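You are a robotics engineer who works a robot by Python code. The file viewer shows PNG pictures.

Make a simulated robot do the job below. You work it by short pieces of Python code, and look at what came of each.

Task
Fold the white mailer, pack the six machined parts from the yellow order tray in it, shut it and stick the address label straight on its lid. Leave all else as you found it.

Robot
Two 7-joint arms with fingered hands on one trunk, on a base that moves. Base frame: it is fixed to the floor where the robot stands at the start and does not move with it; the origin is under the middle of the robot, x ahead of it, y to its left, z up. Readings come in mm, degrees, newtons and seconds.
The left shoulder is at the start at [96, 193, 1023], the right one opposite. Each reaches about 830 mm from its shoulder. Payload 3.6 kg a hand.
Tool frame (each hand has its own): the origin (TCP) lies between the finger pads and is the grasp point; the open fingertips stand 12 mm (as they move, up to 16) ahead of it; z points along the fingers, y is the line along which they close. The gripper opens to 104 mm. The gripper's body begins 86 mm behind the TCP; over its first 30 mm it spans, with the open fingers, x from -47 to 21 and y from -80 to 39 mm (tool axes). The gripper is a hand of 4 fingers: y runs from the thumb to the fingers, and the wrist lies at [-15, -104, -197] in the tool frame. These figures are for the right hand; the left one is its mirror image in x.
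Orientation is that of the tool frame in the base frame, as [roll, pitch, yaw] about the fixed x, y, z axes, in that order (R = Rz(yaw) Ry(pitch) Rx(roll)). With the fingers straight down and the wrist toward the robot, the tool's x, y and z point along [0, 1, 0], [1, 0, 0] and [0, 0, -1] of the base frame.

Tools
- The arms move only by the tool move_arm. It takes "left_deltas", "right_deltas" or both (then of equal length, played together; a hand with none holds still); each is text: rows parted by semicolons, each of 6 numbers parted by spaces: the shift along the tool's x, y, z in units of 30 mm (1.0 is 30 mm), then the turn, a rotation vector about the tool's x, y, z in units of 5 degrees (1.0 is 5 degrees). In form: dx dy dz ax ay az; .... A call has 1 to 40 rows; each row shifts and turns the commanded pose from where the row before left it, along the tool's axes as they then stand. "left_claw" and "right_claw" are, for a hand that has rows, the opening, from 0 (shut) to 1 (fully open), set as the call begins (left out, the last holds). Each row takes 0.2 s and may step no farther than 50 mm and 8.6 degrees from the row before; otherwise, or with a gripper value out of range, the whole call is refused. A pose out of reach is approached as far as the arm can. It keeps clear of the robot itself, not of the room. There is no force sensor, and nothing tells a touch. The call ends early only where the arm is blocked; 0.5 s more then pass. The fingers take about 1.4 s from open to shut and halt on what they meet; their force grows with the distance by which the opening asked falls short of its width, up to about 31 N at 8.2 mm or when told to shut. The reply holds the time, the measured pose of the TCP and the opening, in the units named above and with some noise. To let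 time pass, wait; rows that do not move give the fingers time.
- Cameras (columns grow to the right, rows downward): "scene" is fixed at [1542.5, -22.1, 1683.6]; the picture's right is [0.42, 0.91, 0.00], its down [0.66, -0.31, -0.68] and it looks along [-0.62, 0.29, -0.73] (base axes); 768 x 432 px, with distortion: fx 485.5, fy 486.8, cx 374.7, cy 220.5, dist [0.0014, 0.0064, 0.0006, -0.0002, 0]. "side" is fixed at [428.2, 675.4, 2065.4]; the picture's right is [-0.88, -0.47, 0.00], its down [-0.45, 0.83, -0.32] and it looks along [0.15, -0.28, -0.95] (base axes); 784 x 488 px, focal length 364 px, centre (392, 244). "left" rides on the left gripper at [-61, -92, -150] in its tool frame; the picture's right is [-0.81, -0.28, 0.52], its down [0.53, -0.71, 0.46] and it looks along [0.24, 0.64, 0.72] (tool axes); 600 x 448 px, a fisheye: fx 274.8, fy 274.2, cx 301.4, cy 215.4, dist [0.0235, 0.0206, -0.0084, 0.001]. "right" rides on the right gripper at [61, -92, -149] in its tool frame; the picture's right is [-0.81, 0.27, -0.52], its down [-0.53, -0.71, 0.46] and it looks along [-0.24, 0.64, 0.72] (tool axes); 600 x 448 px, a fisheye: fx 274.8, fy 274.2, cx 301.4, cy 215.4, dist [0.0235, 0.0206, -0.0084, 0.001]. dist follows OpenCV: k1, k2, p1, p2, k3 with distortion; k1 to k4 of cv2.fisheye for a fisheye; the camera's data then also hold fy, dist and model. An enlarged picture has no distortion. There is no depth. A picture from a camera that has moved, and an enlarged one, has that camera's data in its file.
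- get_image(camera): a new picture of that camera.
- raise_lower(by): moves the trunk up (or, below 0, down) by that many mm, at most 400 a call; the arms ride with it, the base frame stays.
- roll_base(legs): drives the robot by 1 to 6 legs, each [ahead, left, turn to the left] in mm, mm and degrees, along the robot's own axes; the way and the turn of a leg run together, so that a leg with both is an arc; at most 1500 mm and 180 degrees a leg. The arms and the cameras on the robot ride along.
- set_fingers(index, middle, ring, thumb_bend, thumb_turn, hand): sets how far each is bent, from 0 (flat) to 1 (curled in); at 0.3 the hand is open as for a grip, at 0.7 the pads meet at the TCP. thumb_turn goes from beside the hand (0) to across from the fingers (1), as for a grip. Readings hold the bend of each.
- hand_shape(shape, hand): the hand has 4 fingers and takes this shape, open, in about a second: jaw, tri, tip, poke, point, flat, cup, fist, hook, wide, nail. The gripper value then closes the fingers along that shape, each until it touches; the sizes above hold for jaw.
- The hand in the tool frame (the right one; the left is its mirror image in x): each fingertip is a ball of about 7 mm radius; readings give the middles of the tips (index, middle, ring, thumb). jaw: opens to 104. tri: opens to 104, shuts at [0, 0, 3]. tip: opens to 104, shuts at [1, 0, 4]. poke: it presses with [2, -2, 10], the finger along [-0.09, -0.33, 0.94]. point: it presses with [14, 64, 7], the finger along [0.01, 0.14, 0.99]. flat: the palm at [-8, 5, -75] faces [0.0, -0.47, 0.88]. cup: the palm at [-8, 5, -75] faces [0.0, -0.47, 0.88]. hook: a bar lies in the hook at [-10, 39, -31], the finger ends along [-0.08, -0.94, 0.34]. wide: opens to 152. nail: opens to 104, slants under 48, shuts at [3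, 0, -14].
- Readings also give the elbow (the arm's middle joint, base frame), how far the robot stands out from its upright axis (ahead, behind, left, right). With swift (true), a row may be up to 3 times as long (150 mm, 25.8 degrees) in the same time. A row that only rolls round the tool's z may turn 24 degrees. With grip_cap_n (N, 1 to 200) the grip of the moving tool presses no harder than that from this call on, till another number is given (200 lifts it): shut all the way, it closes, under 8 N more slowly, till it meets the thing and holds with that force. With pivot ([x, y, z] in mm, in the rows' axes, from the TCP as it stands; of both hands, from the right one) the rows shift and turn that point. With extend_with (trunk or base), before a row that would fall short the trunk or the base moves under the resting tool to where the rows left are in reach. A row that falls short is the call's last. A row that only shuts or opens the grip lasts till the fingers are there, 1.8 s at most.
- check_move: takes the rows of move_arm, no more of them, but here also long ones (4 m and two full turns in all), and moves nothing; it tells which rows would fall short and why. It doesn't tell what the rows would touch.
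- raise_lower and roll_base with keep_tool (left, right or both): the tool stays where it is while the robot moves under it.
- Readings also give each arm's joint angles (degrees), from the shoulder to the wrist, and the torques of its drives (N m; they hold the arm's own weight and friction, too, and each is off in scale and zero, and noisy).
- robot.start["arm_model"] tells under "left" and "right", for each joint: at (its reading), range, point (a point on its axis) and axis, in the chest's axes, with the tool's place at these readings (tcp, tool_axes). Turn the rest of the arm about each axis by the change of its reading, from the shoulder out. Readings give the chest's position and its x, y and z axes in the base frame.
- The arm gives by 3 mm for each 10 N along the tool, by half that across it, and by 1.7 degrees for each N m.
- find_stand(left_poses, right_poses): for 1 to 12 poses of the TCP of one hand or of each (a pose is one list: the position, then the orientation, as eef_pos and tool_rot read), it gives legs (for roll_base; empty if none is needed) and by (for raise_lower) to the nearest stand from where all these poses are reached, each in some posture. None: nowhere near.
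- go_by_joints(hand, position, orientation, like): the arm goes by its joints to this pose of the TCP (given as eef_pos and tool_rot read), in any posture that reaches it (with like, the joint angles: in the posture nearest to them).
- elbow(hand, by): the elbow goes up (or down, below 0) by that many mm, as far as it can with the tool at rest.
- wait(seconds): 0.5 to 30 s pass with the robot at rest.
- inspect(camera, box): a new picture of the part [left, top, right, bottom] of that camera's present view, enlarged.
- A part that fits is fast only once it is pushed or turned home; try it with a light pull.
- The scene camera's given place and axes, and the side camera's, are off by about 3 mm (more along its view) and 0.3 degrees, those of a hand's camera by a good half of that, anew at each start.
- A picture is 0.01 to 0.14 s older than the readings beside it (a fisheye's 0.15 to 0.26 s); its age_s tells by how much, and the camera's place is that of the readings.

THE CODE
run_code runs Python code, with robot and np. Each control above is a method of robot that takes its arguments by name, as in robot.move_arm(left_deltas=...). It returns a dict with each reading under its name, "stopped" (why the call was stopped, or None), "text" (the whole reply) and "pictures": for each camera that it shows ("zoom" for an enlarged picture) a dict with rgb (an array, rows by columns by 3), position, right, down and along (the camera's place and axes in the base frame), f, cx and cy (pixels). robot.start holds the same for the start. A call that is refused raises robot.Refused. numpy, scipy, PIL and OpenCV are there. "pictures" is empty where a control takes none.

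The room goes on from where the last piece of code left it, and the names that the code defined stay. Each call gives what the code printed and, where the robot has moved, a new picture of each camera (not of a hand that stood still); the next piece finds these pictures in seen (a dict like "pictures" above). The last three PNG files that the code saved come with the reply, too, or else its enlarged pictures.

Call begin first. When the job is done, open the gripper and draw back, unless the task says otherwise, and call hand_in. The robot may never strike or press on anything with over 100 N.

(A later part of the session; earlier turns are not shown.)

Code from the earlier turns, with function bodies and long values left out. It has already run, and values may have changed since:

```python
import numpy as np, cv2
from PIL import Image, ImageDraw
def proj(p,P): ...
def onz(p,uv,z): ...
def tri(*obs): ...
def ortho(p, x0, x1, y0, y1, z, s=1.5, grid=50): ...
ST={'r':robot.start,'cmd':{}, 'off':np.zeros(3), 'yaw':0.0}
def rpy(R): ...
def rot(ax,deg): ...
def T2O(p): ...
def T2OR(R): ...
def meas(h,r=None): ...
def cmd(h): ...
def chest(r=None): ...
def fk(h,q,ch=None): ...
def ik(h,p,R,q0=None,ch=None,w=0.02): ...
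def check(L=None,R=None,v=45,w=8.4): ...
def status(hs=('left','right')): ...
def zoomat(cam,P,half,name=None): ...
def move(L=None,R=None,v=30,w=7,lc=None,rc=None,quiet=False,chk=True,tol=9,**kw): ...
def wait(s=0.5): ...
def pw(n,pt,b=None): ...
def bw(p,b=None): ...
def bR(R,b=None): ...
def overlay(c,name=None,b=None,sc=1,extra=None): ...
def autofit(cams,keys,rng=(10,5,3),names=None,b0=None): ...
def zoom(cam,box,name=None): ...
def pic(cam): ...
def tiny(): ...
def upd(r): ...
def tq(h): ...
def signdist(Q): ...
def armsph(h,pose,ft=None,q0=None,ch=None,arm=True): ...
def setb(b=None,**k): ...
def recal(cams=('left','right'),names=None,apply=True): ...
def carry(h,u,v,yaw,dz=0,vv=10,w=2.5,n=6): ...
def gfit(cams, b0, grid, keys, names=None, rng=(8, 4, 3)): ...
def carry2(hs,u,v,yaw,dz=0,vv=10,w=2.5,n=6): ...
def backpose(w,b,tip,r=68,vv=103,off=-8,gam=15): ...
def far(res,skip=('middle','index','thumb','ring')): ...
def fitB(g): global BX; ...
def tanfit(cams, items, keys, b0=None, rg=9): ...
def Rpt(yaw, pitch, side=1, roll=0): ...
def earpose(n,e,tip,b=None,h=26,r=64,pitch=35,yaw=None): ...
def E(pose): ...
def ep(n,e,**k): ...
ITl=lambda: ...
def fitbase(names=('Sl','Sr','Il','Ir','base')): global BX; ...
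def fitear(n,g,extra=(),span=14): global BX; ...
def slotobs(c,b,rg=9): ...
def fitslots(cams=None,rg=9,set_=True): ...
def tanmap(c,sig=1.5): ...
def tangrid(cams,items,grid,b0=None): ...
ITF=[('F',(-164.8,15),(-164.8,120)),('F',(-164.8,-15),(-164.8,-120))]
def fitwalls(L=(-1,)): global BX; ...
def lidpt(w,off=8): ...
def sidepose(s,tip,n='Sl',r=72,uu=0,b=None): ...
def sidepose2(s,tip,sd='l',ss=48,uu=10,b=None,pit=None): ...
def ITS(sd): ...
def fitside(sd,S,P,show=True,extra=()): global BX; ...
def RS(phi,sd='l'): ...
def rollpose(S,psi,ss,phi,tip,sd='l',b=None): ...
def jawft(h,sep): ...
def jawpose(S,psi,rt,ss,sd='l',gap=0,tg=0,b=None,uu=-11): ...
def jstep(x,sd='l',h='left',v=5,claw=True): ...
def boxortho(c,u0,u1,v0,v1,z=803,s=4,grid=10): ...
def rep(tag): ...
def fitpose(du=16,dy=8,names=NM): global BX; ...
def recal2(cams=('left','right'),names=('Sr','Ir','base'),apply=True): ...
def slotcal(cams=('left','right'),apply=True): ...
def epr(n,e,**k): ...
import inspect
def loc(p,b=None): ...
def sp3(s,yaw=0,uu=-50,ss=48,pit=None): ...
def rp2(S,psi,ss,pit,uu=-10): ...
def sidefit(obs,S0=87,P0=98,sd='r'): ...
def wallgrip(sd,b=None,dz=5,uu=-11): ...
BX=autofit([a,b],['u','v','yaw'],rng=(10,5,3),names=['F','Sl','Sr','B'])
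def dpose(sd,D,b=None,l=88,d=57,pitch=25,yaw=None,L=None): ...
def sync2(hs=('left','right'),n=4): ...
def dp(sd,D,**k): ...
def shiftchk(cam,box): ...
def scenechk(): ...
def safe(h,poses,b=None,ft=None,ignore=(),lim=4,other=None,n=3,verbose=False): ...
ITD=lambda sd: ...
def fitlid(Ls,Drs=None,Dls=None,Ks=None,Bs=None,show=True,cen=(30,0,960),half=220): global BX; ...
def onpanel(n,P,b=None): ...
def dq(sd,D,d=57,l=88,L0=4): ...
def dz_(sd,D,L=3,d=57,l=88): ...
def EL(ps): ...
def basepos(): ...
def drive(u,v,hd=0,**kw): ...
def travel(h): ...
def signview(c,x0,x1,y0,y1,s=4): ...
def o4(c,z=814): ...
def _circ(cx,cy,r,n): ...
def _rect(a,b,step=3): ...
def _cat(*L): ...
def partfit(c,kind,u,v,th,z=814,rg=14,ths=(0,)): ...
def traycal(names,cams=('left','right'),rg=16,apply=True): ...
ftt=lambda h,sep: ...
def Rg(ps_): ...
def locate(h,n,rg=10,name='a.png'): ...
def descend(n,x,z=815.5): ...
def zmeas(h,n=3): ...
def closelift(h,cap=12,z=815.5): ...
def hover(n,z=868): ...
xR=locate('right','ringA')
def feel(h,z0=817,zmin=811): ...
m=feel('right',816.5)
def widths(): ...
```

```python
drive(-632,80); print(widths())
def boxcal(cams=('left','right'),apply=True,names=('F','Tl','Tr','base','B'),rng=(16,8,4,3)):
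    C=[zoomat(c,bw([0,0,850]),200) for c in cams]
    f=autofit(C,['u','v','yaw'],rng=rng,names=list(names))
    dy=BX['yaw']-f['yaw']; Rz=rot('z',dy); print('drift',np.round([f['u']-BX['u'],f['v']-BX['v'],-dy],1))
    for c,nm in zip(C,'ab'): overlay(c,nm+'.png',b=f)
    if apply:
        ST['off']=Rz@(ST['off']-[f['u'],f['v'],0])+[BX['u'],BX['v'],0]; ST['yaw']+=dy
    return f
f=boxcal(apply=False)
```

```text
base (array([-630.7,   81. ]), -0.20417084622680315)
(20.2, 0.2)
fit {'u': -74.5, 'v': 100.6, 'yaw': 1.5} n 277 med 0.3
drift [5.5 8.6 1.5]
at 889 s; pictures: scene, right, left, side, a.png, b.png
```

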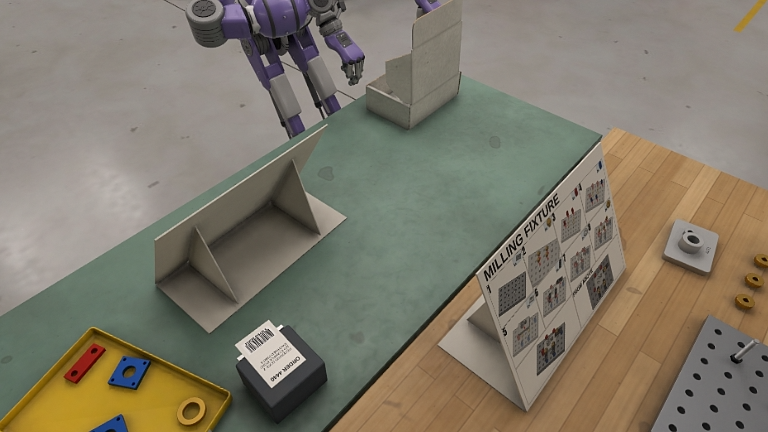

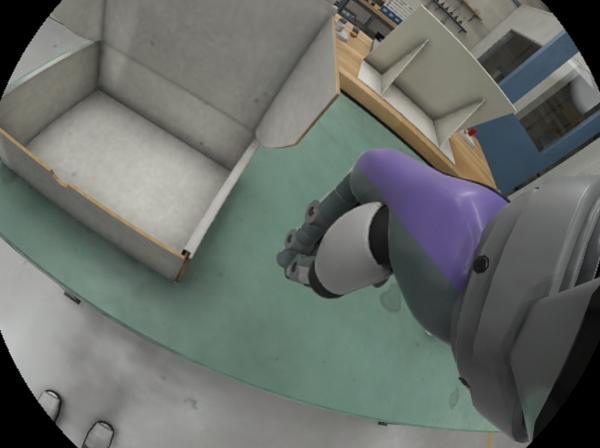

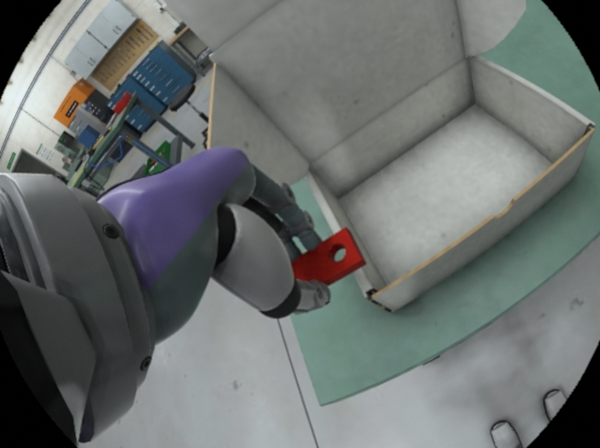

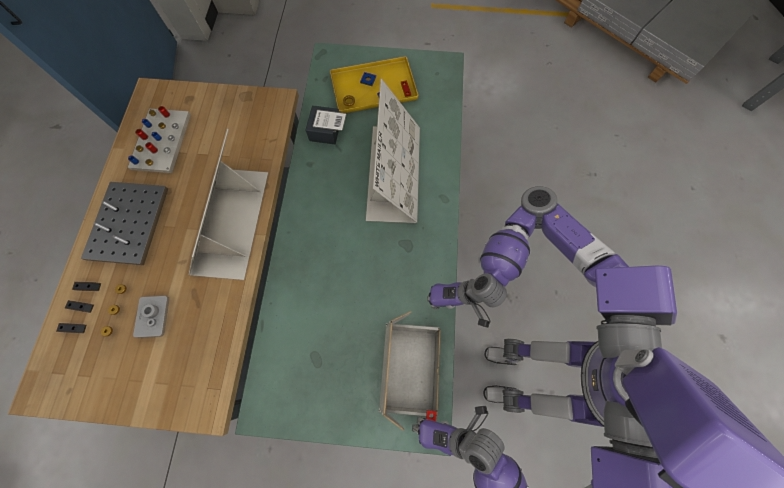

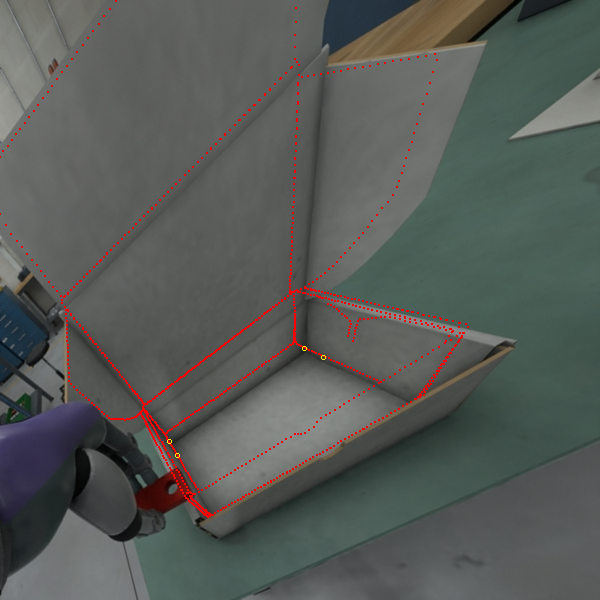

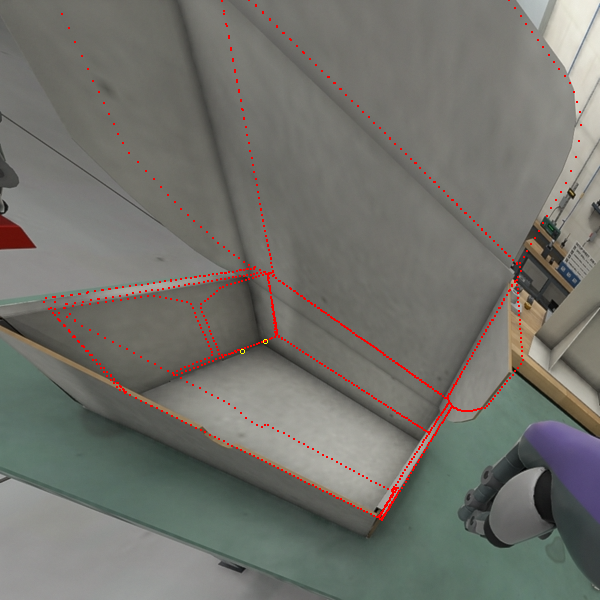

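```python
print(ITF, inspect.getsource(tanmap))
def boxcal(cams=('left','right'),apply=True,names=('F','Tl','Tr','base','B','Dl','Dr'),R=48,items=None):
    C=[pic(c) for c in cams]
    it=items or [('F',(-164.8,-123),(-164.8,-12)),('F',(-164.8,12),(-164.8,123))]+[('D'+s,(297,g*188.6),(236.5,g*188.6)) for s,g in (('l',1),('r',-1))]+[('D'+s,(322,g*116),(297,g*188.6)) for s,g in (('l',1),('r',-1))]
    T=[tanmap(c,3.0) for c in C]
    A=np.vstack([loc(pw(n,np.array(p0+(-1,),float)+np.outer(np.linspace(0.03,0.97,12),np.array(p1+(0,))-np.array(p0+(0,))))) for n,p0,p1 in it]); best=None
    for dy in np.arange(-3,3.1,1):
        for du in np.arange(-R,R+1,3):
            for dv in np.arange(-R,R+1,3):
                bb=setb(u=BX['u']+du,v=BX['v']+dv,yaw=BX['yaw']+dy); P=bw(A,bb); sc=0
                for c,t in zip(C,T):
                    uv=proj(c,P).astype(np.float32); sc+=np.minimum(cv2.remap(t,uv[:,0:1],uv[:,1:2],cv2.INTER_LINEAR),0.05).sum()
                if best is None or sc>best[0]: best=(sc,bb)
    print('coarse',[round(best[1][k]-BX[k],1) for k in ('u','v','yaw')])
    f=autofit(C,['u','v','yaw'],rng=(6,4,3),names=list(names),b0={k:float(x) for k,x in best[1].items()})
    dy=BX['yaw']-f['yaw']; Rz=rot('z',dy); print('drift',np.round([f['u']-BX['u'],f['v']-BX['v'],-dy],1))
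    for c,nm in zip(C,'ab'): overlay(c,nm+'.png',b=f,sc=1.4)
    if apply:
        ST['off']=Rz@(ST['off']-[f['u'],f['v'],0])+[BX['u'],BX['v'],0]; ST['yaw']+=dy
    return f
f=boxcal(apply=False)
```

```text
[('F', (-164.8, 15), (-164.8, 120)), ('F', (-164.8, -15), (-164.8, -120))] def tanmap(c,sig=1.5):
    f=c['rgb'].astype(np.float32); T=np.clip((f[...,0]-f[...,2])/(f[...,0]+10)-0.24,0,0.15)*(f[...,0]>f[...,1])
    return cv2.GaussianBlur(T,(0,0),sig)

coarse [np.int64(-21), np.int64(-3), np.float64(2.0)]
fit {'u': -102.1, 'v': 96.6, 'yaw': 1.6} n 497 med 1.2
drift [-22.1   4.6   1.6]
at 891 s; pictures: a.png, b.png
```

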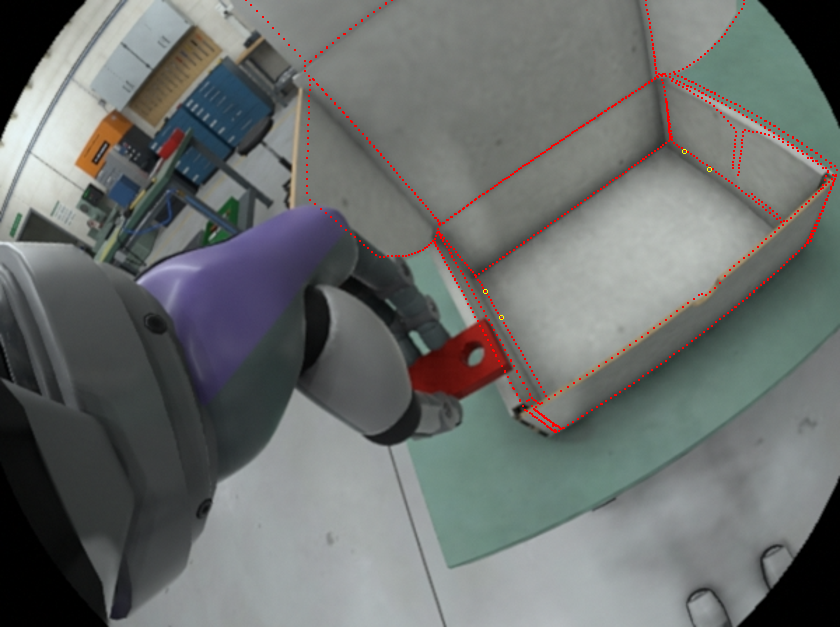

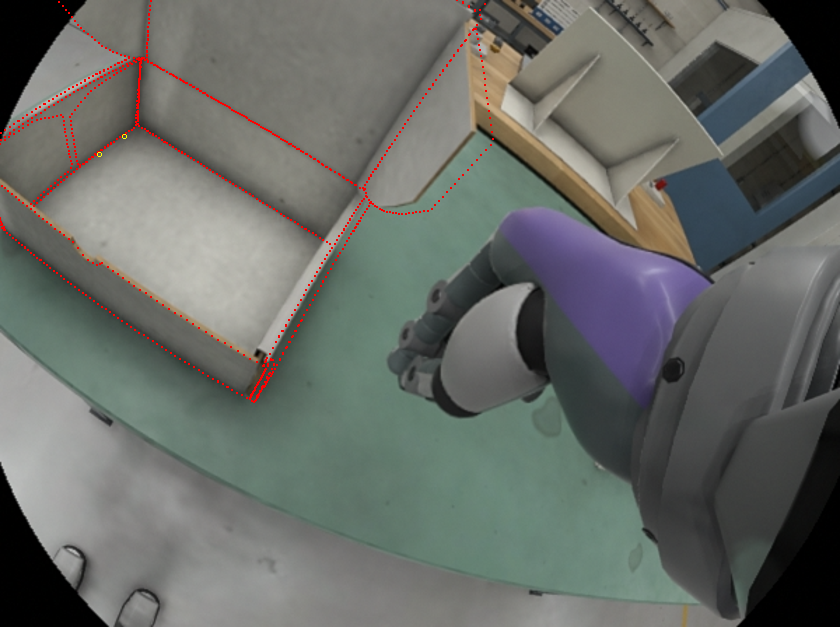

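```python
def boxcal(cams=('left','right'),apply=True,R=45,flaps=True,show=True):
    C=[pic(c) for c in cams]
    it=[('F',(-164.8,-123),(-164.8,-60),6),('F',(-164.8,-60),(-164.8,-12),6),('F',(-164.8,12),(-164.8,60),6),('F',(-164.8,60),(-164.8,123),6),('F',(-158,-8),(-154.5,0),4),('F',(-158,8),(-154.5,0),4)]
    if flaps: it+=[('D'+s,(297,g*188.6),(236.5,g*188.6),10) for s,g in (('l',1),('r',-1))]+[('D'+s,(322,g*116),(297,g*188.6),8) for s,g in (('l',1),('r',-1))]
    A=np.vstack([loc(pw(n,np.array(p0+(-1.3,),float)+np.outer(np.linspace(0.03,0.97,k),np.array(p1+(0,))-np.array(p0+(0,))))) for n,p0,p1,k in it])
    x=np.zeros(3)
    for sig,rg,st,ry,sy in ((4.,R,4,3,1.5),(2.,8,1.5,1.6,.8),(1.2,2.5,.5,.8,.2)):
        T=[tanmap(c,sig) for c in C]; d=np.arange(-rg,rg+.01,st); DU,DV=[a.ravel() for a in np.meshgrid(d,d)]; best=None
        for dy in x[2]+np.arange(-ry,ry+.01,sy):
            P=bw(A,setb(u=BX['u']+x[0],v=BX['v']+x[1],yaw=BX['yaw']+dy)); PP=(P[None]+np.c_[DU,DV,0*DU][:,None]).reshape(-1,3); sc=0
            for c,t in zip(C,T):
                uv=proj(c,PP).astype(np.float32).reshape(len(DU),-1,2); sc=sc+np.sqrt(np.maximum(cv2.remap(t,np.ascontiguousarray(uv[...,0]),np.ascontiguousarray(uv[...,1]),cv2.INTER_LINEAR),0)).sum(1)
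            j=sc.argmax()
            if best is None or sc[j]>best[0]: best=(sc[j],np.array([x[0]+DU[j],x[1]+DV[j],dy]))
        x=best[1]
    f=setb(u=BX['u']+x[0],v=BX['v']+x[1],yaw=BX['yaw']+x[2]); print('drift',x,'score %.1f'%best[0])
    if show:
        for c,nm in zip(C,'ab'): overlay(c,nm+'.png',b=f,sc=1.4)
    if apply:
        Rz=rot('z',-x[2]); ST['off']=Rz@(ST['off']-[f['u'],f['v'],0])+[BX['u'],BX['v'],0]; ST['yaw']-=x[2]
    return f
f=boxcal(apply=False)
```

```text
drift [-20.5  15.5   1.7] score 12.7
at 893 s; pictures: a.png, b.png
```

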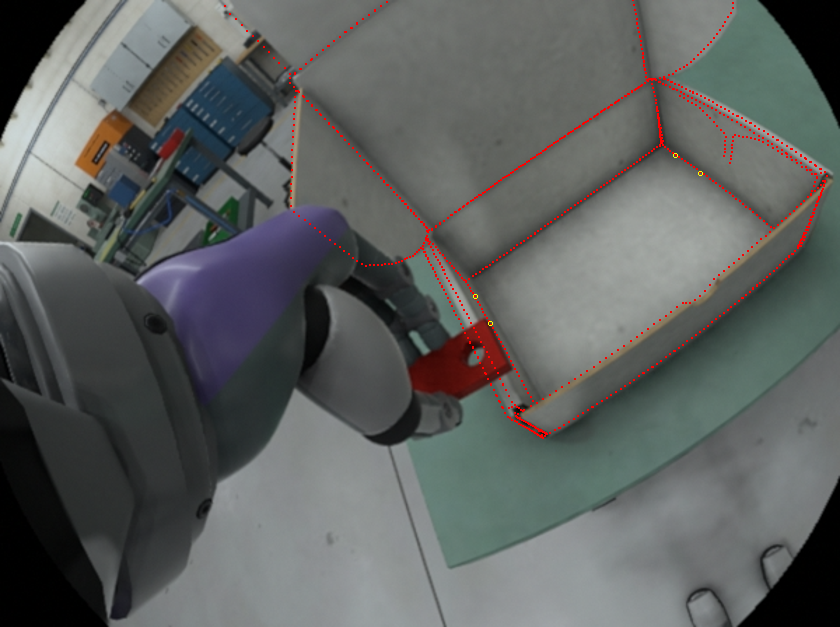

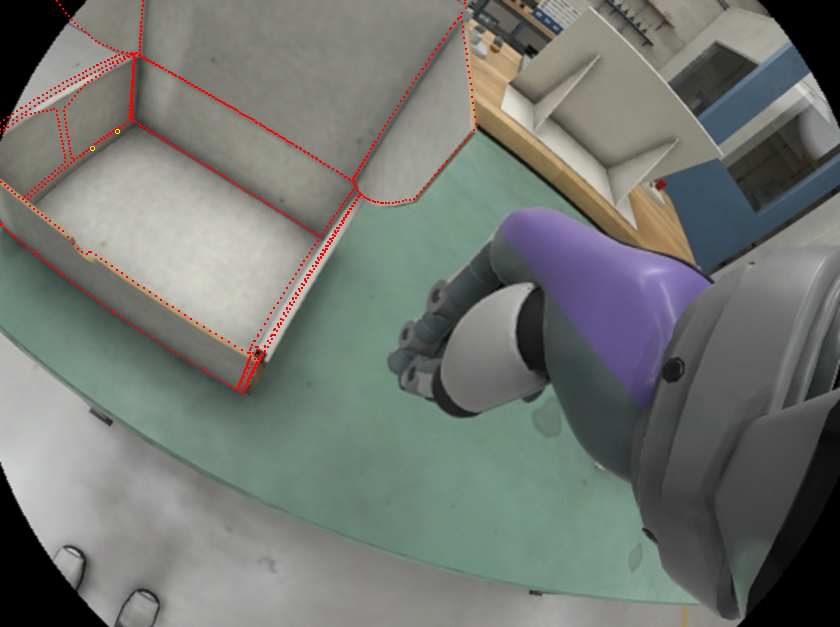

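```python
def applydrift(du,dv,dy):
    Rz=rot('z',-dy); ST['off']=Rz@(ST['off']-[BX['u']+du,BX['v']+dv,0])+[BX['u'],BX['v'],0]; ST['yaw']-=dy
applydrift(-21,13,1.6); print(basepos()); status()
def place(h,u,v,wopen,z=816.5,psi=0):
    H=h[0].upper(); R=bR(Rg(psi)); o='left' if h=='right' else 'right'; ft=np.array(ST['r'][h+'_fingertips']); ft2=ft.copy(); ft2[:2,1]+=5; ft2[3,1]-=5
    W=[(bw([-60,v,935]),R),(bw([u-10,v,925]),R),(bw([u,v,900]),R),(bw([u,v,832]),R)]
    if np.linalg.norm(cmd(h)[0][:2]-bw([0,0,0])[:2])>130: W=[(np.r_[bw([-75,0,0])[0],cmd(h)[0][1],935.],R)]+W
    safe(h,W,ft=ft2,lim=3,other=armsph(o,meas(o)))
    move(**{H:W[:-1]},v=15,quiet=True); print(ST['r'][h+'_grip_width'])
    move(**{H:W[-1:]},v=10,quiet=True); move(**{H:[(bw([u,v,z]),R)]},v=3); print('held',ST['r'][h+'_grip_width'])
place('left',16,0,25,z=817)
zoomat('left',bw([16,0,810]),110,'a.png');
```

```text
(array([-610.2,   82.8]), -1.8041708462268033)
left t=889 p [-145.4  237.   937.3] err [-0. -0.  0.] 0.0deg w 20.2 q [49, 40, -31, 130, 26, -96, 46] elb [-405.  460. 1003.]
right t=889 p [-156.4 -102.8  935.2] err [0. 0. 0.] 0.0deg w 0.2 q [79, 58, -69, 130, 36, -80, 70] elb [-404. -367. 1120.]
20.2
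left t=903 p [-65.2  92.1 816.3] err [-1.2  0.1 -0.7] 0.2deg w 20.2 q [57, 14, -50, 92, 5, -80, 51] elb [-359.  322.  973.]
held 20.2
at 903 s; pictures: scene, left, side, a.png
```

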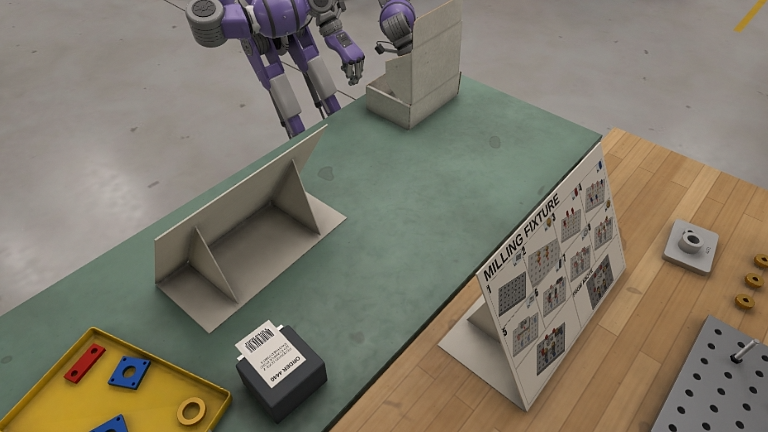

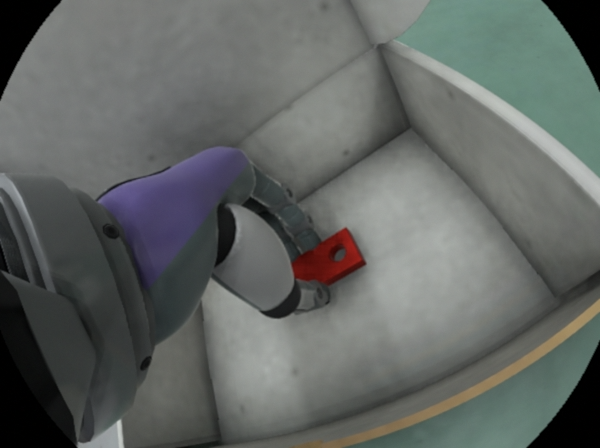

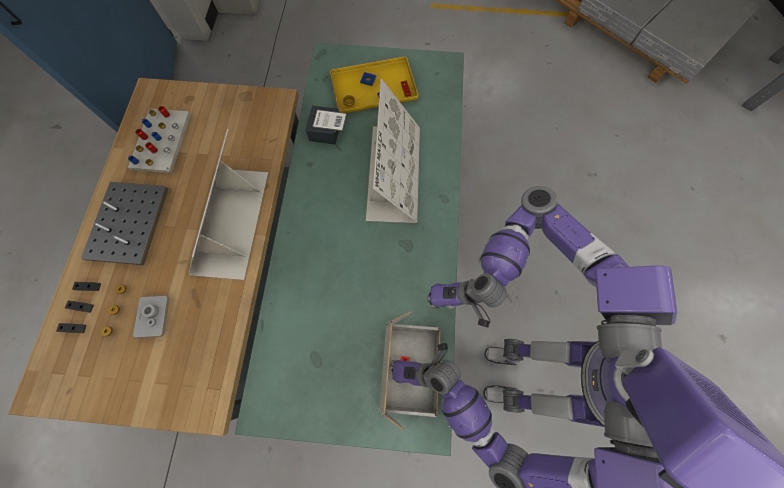

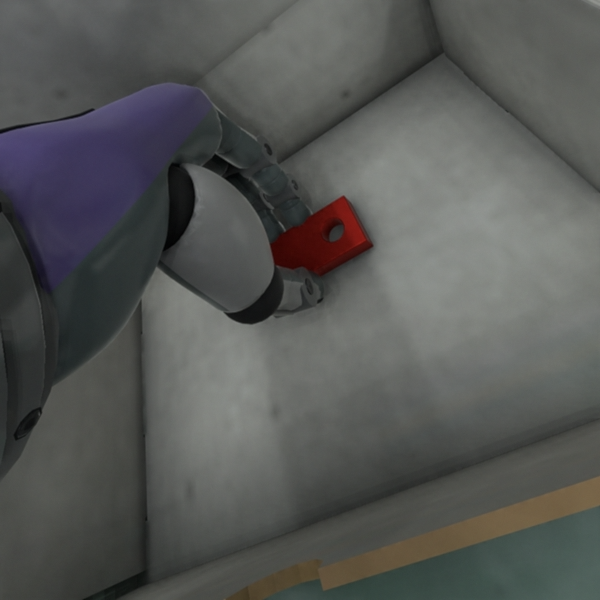

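```python
def release(h,w,z=815):
    H=h[0].upper(); p,R=cmd(h); p=np.array([p[0],p[1],z])
    move(**{H:[(p,R)]},v=2,quiet=True); move(**{H:[(p,R)]*4,h[0]+'c':(w+9)/104},quiet=True); wait(0.6)
    move(**{H:[(p+[0,0,20],R)]},v=7,quiet=True); l=loc(p)
    move(**{H:safe(h,[(bw([min(l[0],5),l[1],900]),R),(bw([min(l[0],5)-15,l[1],935]),R),(bw([-75,l[1],935]),R)],lim=3)},v=18,quiet=True)
release('left',25)
drive(-630,83)
move(L=safe('left',[travel('left')],lim=8),R=[travel('right')],v=22,rc=0.8,grip_cap_n=200)
zoomat('side',bw([0,0,810]),140,'a.png')
drive(-660,-900)
```

```text
base (array([-629.8,   86.7]), 0.09582915377319523)
left t=918 p [-171.2  258.5  934.5] err [-1.1  1.  -0.5] 0.2deg w 34.2 q [48, 40, -29, 130, 26, -96, 45] elb [-448.  471. 1003.]
right t=918 p [-168.8  -82.3  936.3] err [0.8 0.2 1.3] 0.4deg w 84.5 q [80, 57, -69, 130, 36, -81, 70] elb [-406. -356. 1116.]
base (array([-668.6, -917.4]), -0.30417084622680335)
at 928 s; pictures: scene, right, left, side, a.png
```

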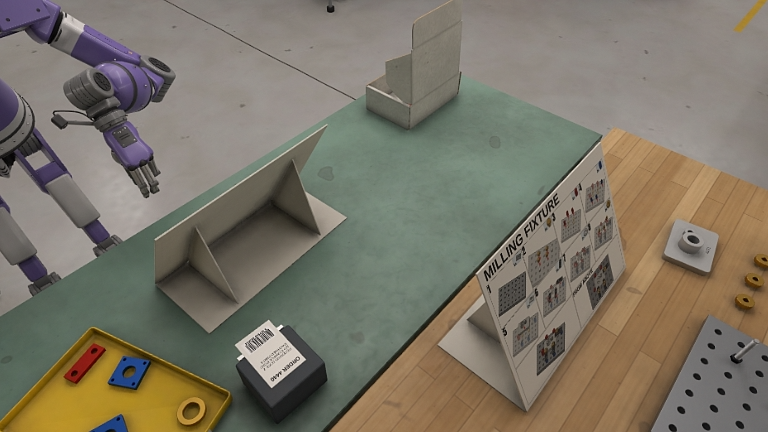

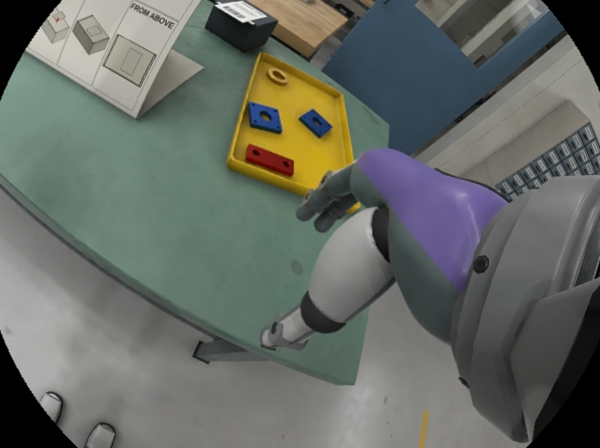

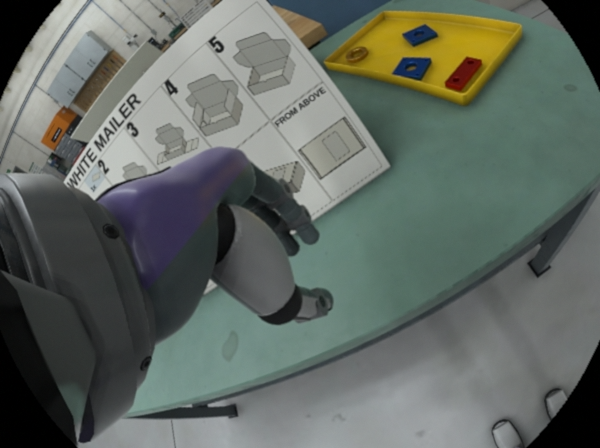

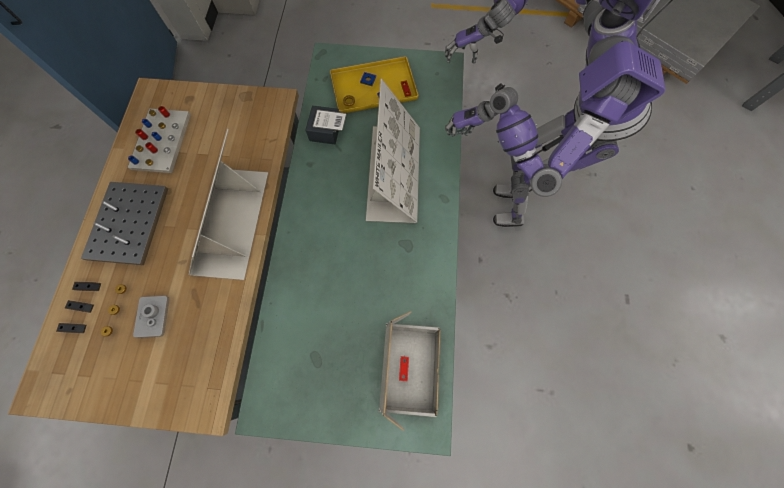

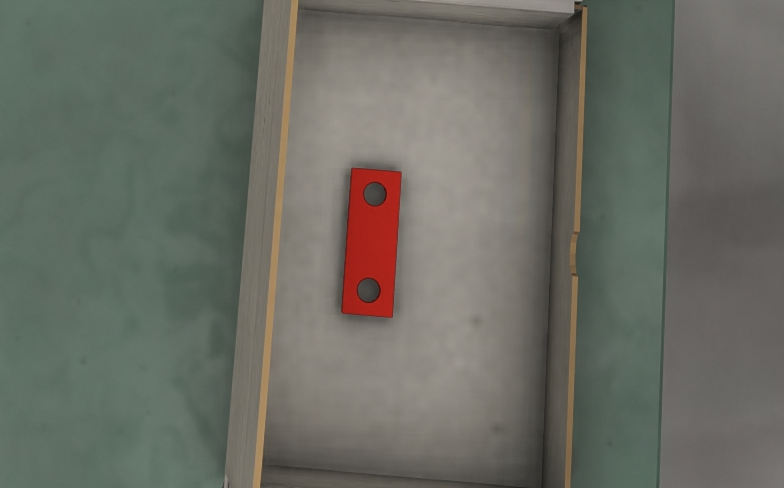

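```python
drive(-680,-1400)
zoom('right',[0,0,448,448],'a.png'); zoom('left',[200,0,600,448],'b.png');
```

```text
base (array([ -683.1, -1404.3]), -0.10417084622680406)
at 934 s; pictures: scene, right, left, side, a.png, b.png
```

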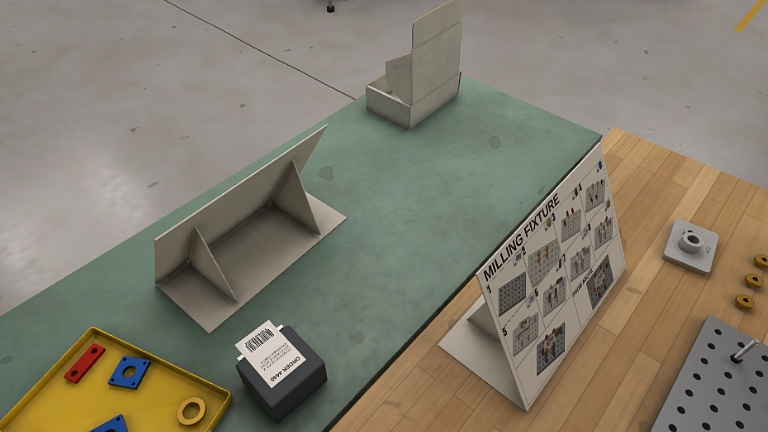

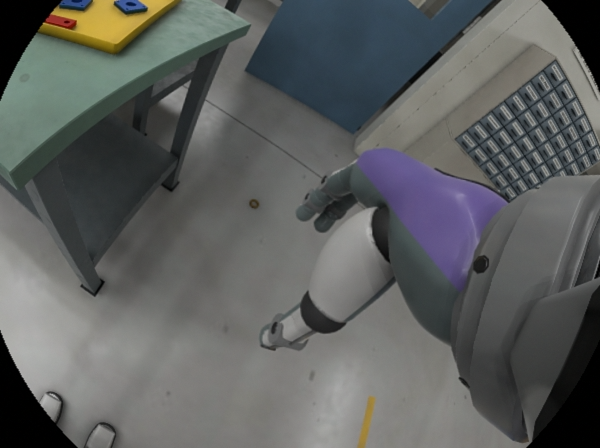

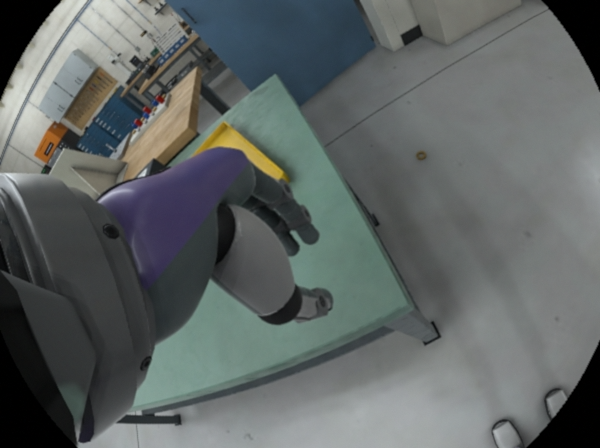

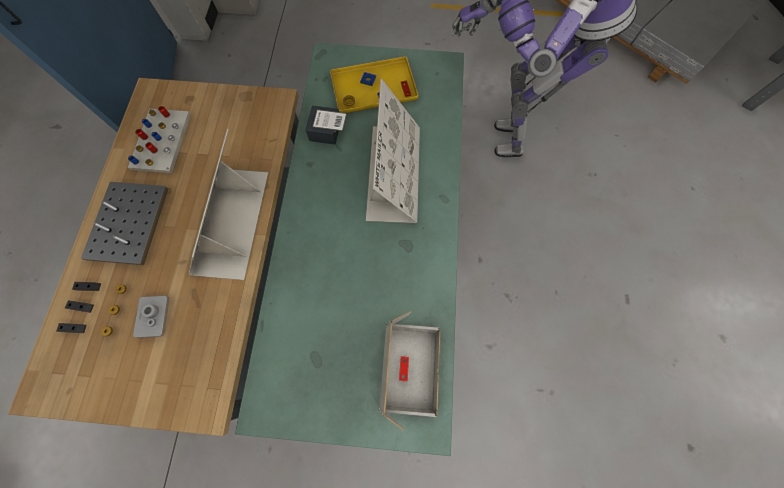

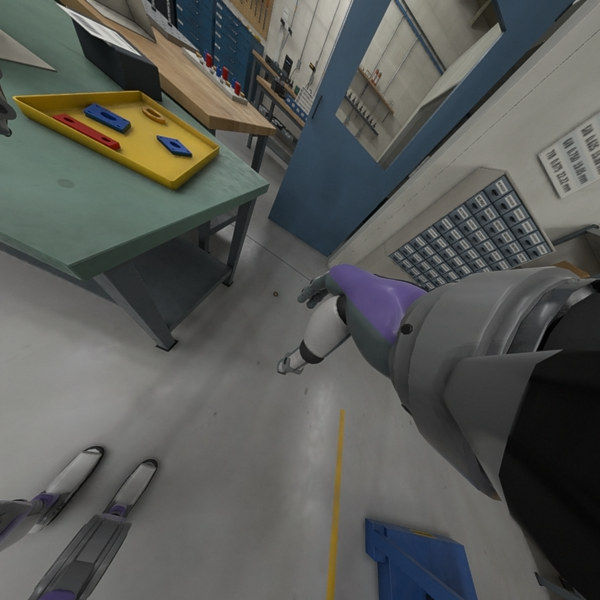

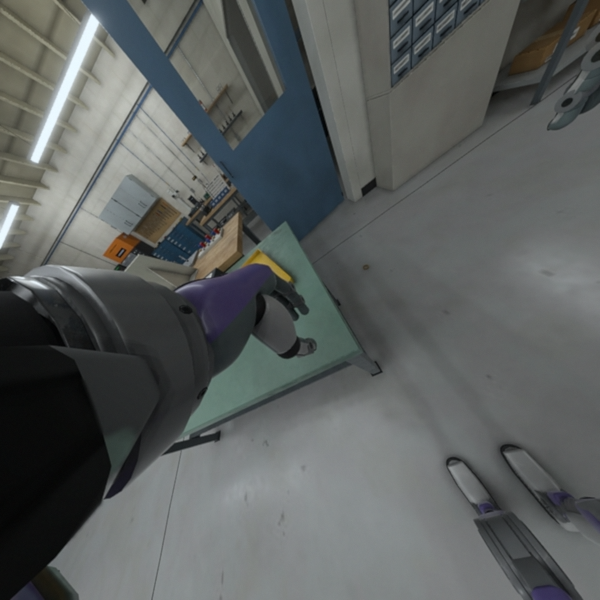

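```python
cr=pic('right'); cl=pic('left')
RP,res=tri((cr,(254,203.5)),(cl,(421,156))); print(RP,res,onz(cr,(254,203.5),8),onz(cl,(421,156),8))
print('legs',onz(cr,(93,288),0),onz(cr,(170,187),0),'door',onz(cr,(246,70),0),onz(cr,(352,135),0),onz(cl,(300,104),0),onz(cl,(375,48),0),'cab',onz(cl,(445,43),0),onz(cl,(520,3),0))
a=ortho(cr,-900,1500,-3000,-1000,0,0.35,200); b=ortho(cl,-900,1500,-3000,-1000,0,0.35,200)
I=Image.new('RGB',(1400,840)); I.paste(a,(0,0)); I.paste(b,(700,0)); I.save('a.png')
def fstand(h,poses):
    L=[[float(x) for x in np.r_[T2O(p),rpy(T2OR(R))]] for p,R in poses]
    return robot.find_stand(**{h+'_poses':L})
RP=np.r_[onz(cr,(254,203.5),8)[:2],0]
for h in ('left','right'):
    r=fstand(h,[(RP+[0,0,12],Rg(0)),(RP+[0,0,60],Rg(0))]); print(h,r['text'][:400])
```

```text
[  553.1 -1615.2    -5.8] [1.0, 1.0] [  543.4 -1613.9     8. ] [  540.9 -1610.9     8. ]
legs [ -191.7 -1231.1     0. ] [  362.9 -1236.2     0. ] door [ 1600.6 -1026.5     0. ] [ 1739.4 -2034.5     0. ] [ 1650.9 -1237.9     0. ] [ 1743. -2022.     0.] cab [ 1275.3 -2378.4     0. ] [ 1262.7 -3231.3     0. ]
left legs: None
by: None
right legs: None
by: None
at 934 s; pictures: scene, side, a.png
```

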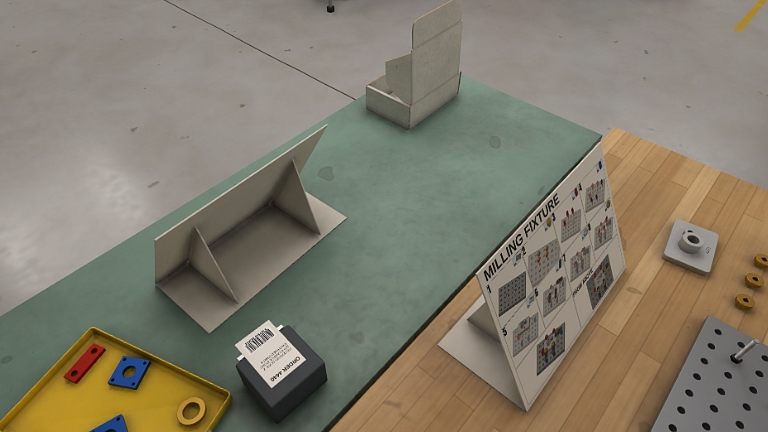

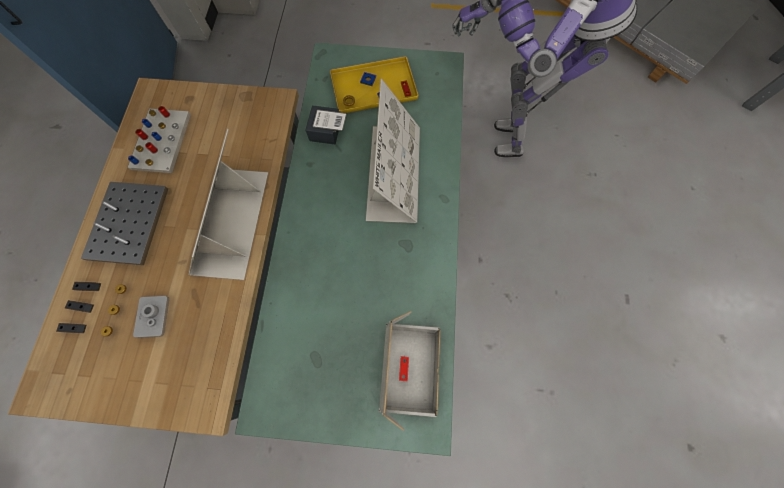

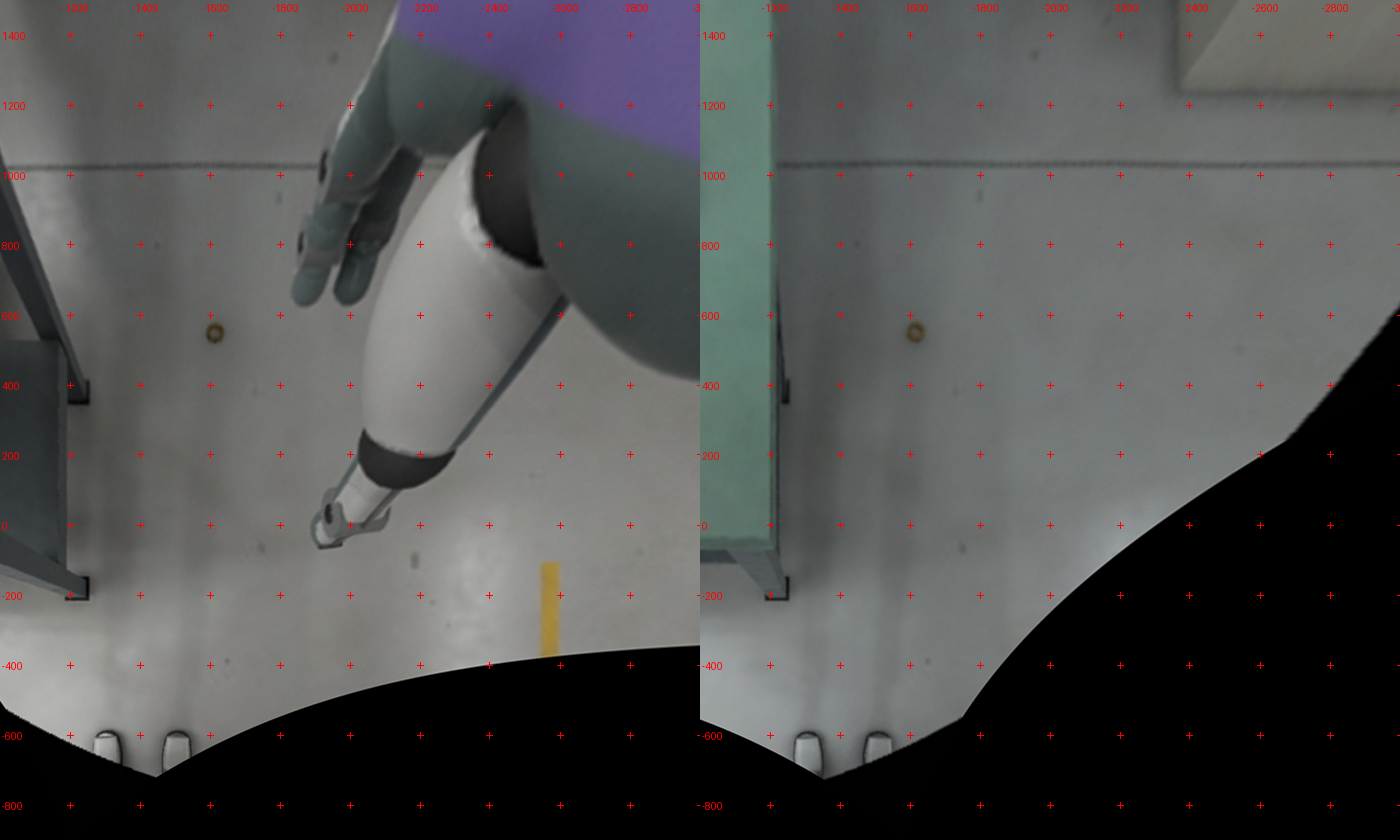

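```python
drive(-640,-1880)
drive(120,-1885)
cl=pic('left'); print(proj(cl,RP)); print(ST['r']['stands out'])
```

```text
base (array([ -638.5, -1873.1]), -0.004170846226806191)
base (array([  144.3, -1883.2]), 0.8958291537731959)
[421.6 366.4]
[535.0, 260.0, 458.0, 507.0]
at 945 s; pictures: scene, right, left, side
```

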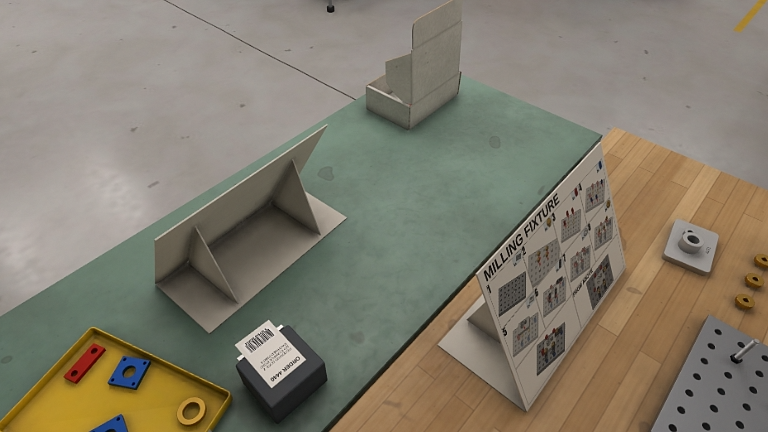

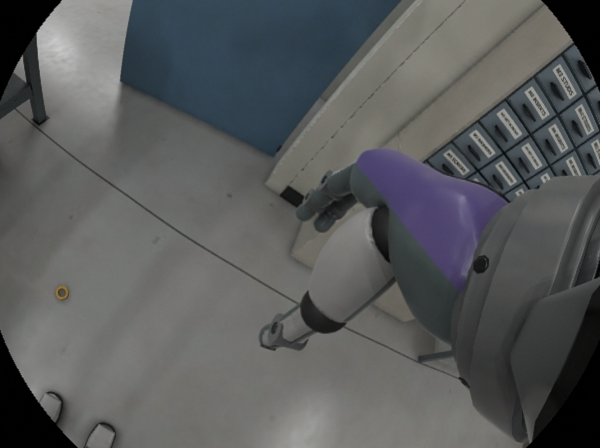

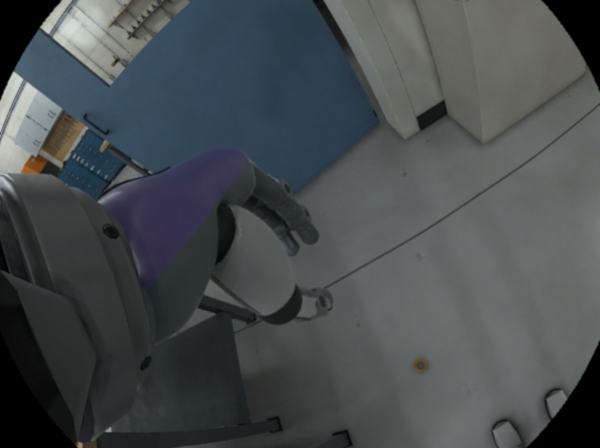

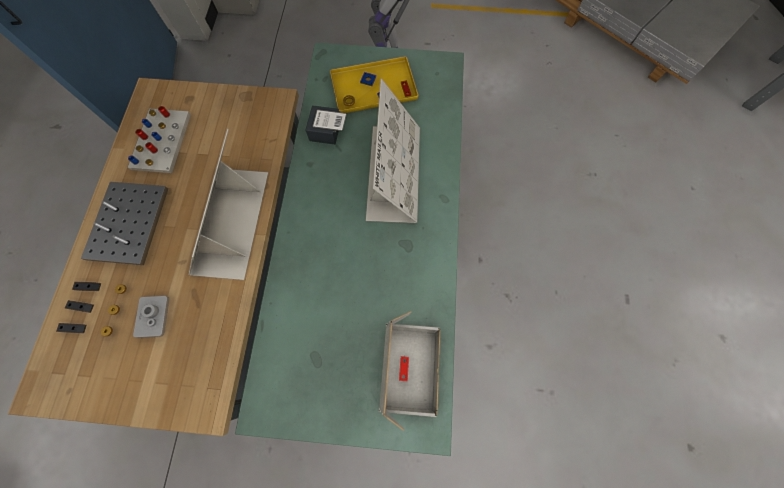

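```python
cl=pic('left'); cr=pic('right'); print(onz(cl,(421,365.5),10),onz(cr,(62,293),10))
RP=np.r_[onz(cl,(421,365.5),10)[:2],0]
for z in (12,40,80):
    print(z,fstand('left',[(RP+[0,0,z],Rg(0))])['text'].replace('\n',' '))
move(L=(cmd('left')[0]+[90,0,-60],None),R=(cmd('right')[0]+[90,0,-60],None),v=25,quiet=True)
for by in (-230,-220):
    upd(robot.raise_lower(by=by)); sync2(n=1); print(chest()[0],np.degrees(np.arcsin(-chest()[1][2,0])).round(1),ST['r']['trunk travel left (down, up)'],ST['r']['stands out']); status()
```

```text
[  546.9 -1614.6    10. ] [  546.8 -1619.2    10. ]
12 legs: None by: None
40 legs: [[150.0, 75.0, 0.0]] by: -400.0
80 legs: [[75.0, 75.0, 0.0]] by: -400.0
[  234.1 -1880.3  1001. ] 38.5 [-217.0, 320.0] [625.0, 295.0, 388.0, 447.0]
left t=950 p [  689.9 -1697.5   645. ] err [0. 0. 0.] 0.0deg w 34.2 q [55, 26, -21, 116, 15, -87, 28] elb [  352. -1556.   725.]
right t=950 p [  701.4 -2036.9   645.5] err [0. 0. 0.] 0.0deg w 84.5 q [65, 38, -37, 115, 22, -82, 44] elb [  393. -2247.   767.]
[  294.8 -1878.9   788.9] 47.6 [0.0, 536.0] [625.0, 290.0, 361.0, 403.0]
left t=954 p [  690.1 -1697.3   427.9] err [0. 0. 0.] 0.0deg w 34.2 q [52, 21, -14, 128, 9, -91, 23] elb [  352. -1581.   481.]
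right t=954 p [  700.9 -2037.6   428.1] err [0. 0. 0.] 0.0deg w 84.5 q [56, 28, -21, 127, 13, -90, 32] elb [  385. -2208.   503.]
at 954 s; pictures: scene, right, left, side
```

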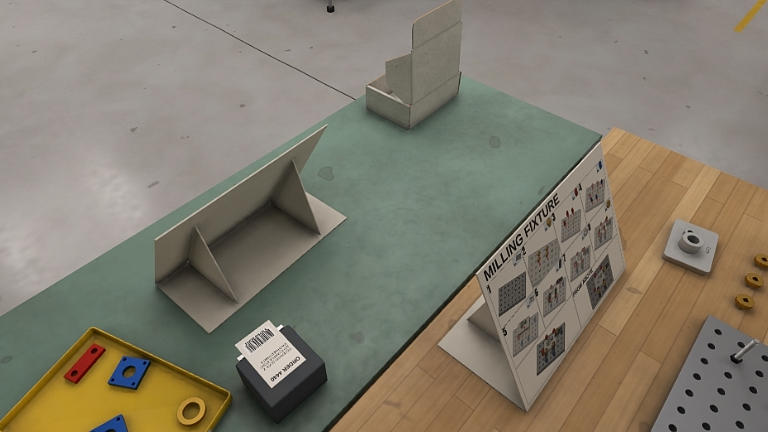

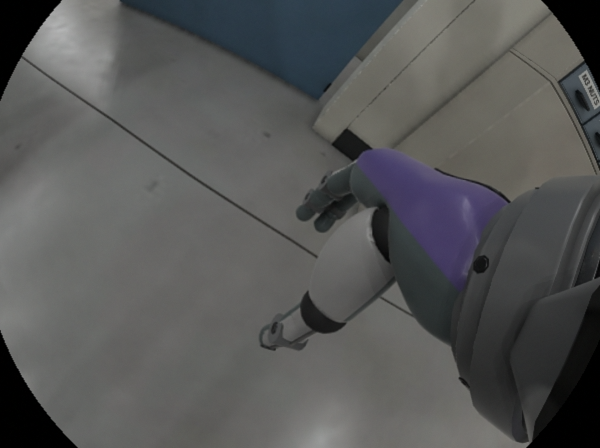

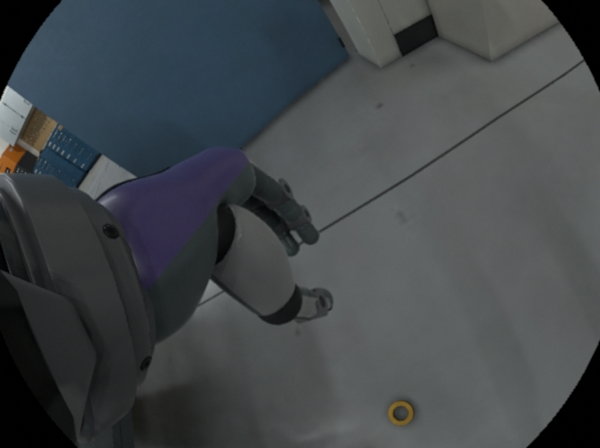

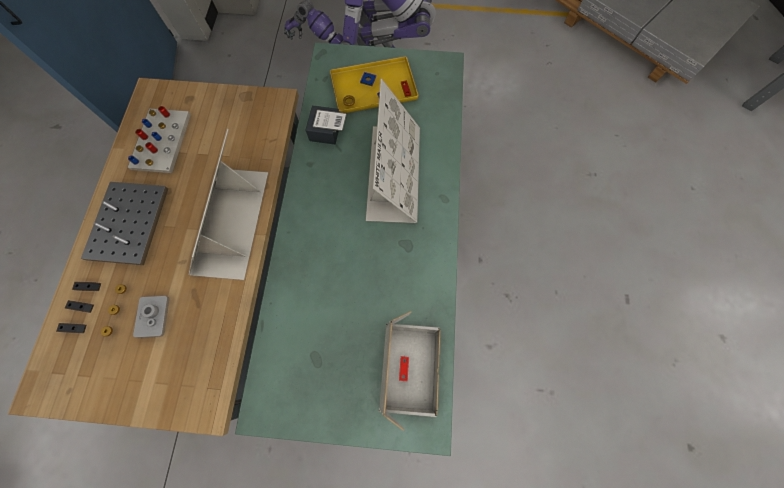

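```python
cl=pic('left'); RP=np.r_[onz(cl,(400.5,412.5),10)[:2],0]; print(RP)
P=fk('left',ST['r']['left_joint angles'])[2]; print(P)
for q4 in (3,11,20): 
    P=fk('left',[50,20,0,q4,0,0,0])[2]; print(q4,np.linalg.norm(P[5]-P[1]))
for psi in (-60,-30,0,30,60):
    ps=(RP+[0,0,11.5]+Rg(psi)[:,1]*19,Rg(psi)); q,e=ik('left',*ps,q0=[45,15,-10,50,0,-30,0]); print(psi,q.round(),round(e,1))
ps=(RP+[0,0,11.5]+Rg(0)[:,1]*19,Rg(0))
print(check(L=[(ps[0]+[0,0,200],ps[1]),ps])[:500])
print(fstand('left',[ps])['text']); tiny()
```

```text
[  547.  -1614.8     0. ]
[[  305.8 -1754.1   774.1]
 [  304.4 -1686.1   774.1]
 [  311.2 -1653.    686.9]
 [  355.3 -1581.6   483.1]
 [  441.9 -1611.6   514.1]
 [  585.2 -1684.9   625.6]
 [  618.3 -1684.3   581.7]]
3 601.395588140632
11 602.9113660992832
20 601.1112764942698
-60 [  63.   15.  -18.   11.  103.  -41. -137.] 16.5
-30 [  60.    9.   34.   12.   75.  -34. -133.] 2.4
0 [ 49.  14. -21.  32.   8.   6.  16.] 0.0
30 [ 47.  10. -20.  36. -69. -20. 114.] 0.1
60 [ 53.   5. -20.  29. -54. -38. 124.] 0.1
every row is in reach
left fingertips at the last pose, as now bent (base frame): [[1693.0, -635.0, 8.0], [1685.0, -619.0, 8.0], [1651.0, -617.0, 68.0], [1645.0, -647.0, 9.0]]
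legs: [[75.0, 75.0, 0.0]]
by: 0.0
at 954 s; pictures: scene, side, t.png
```

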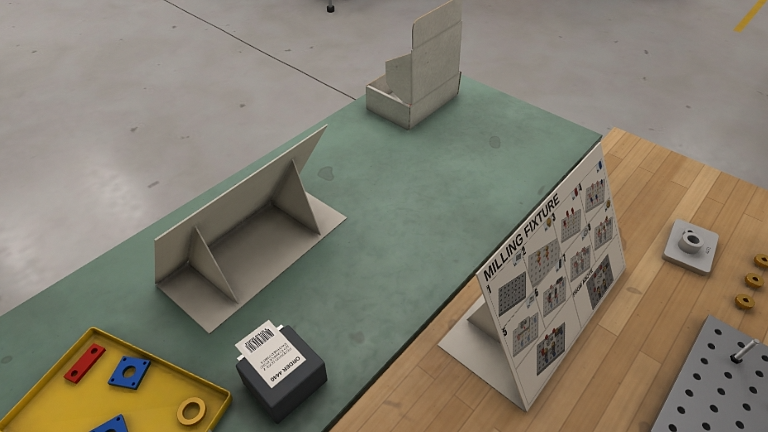

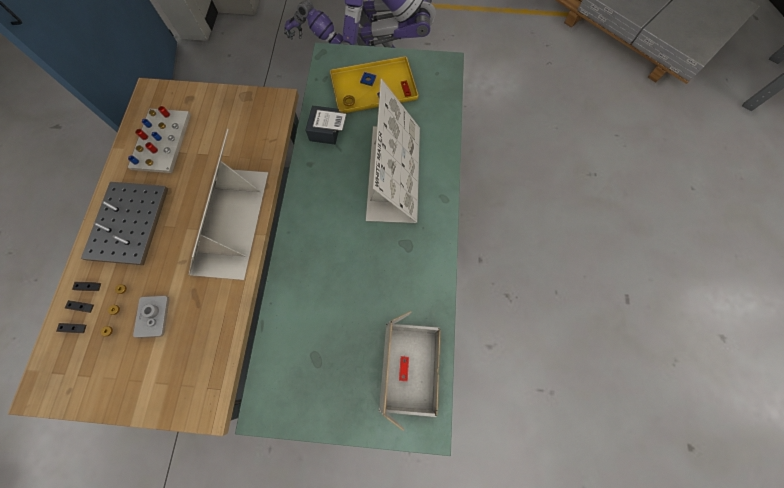

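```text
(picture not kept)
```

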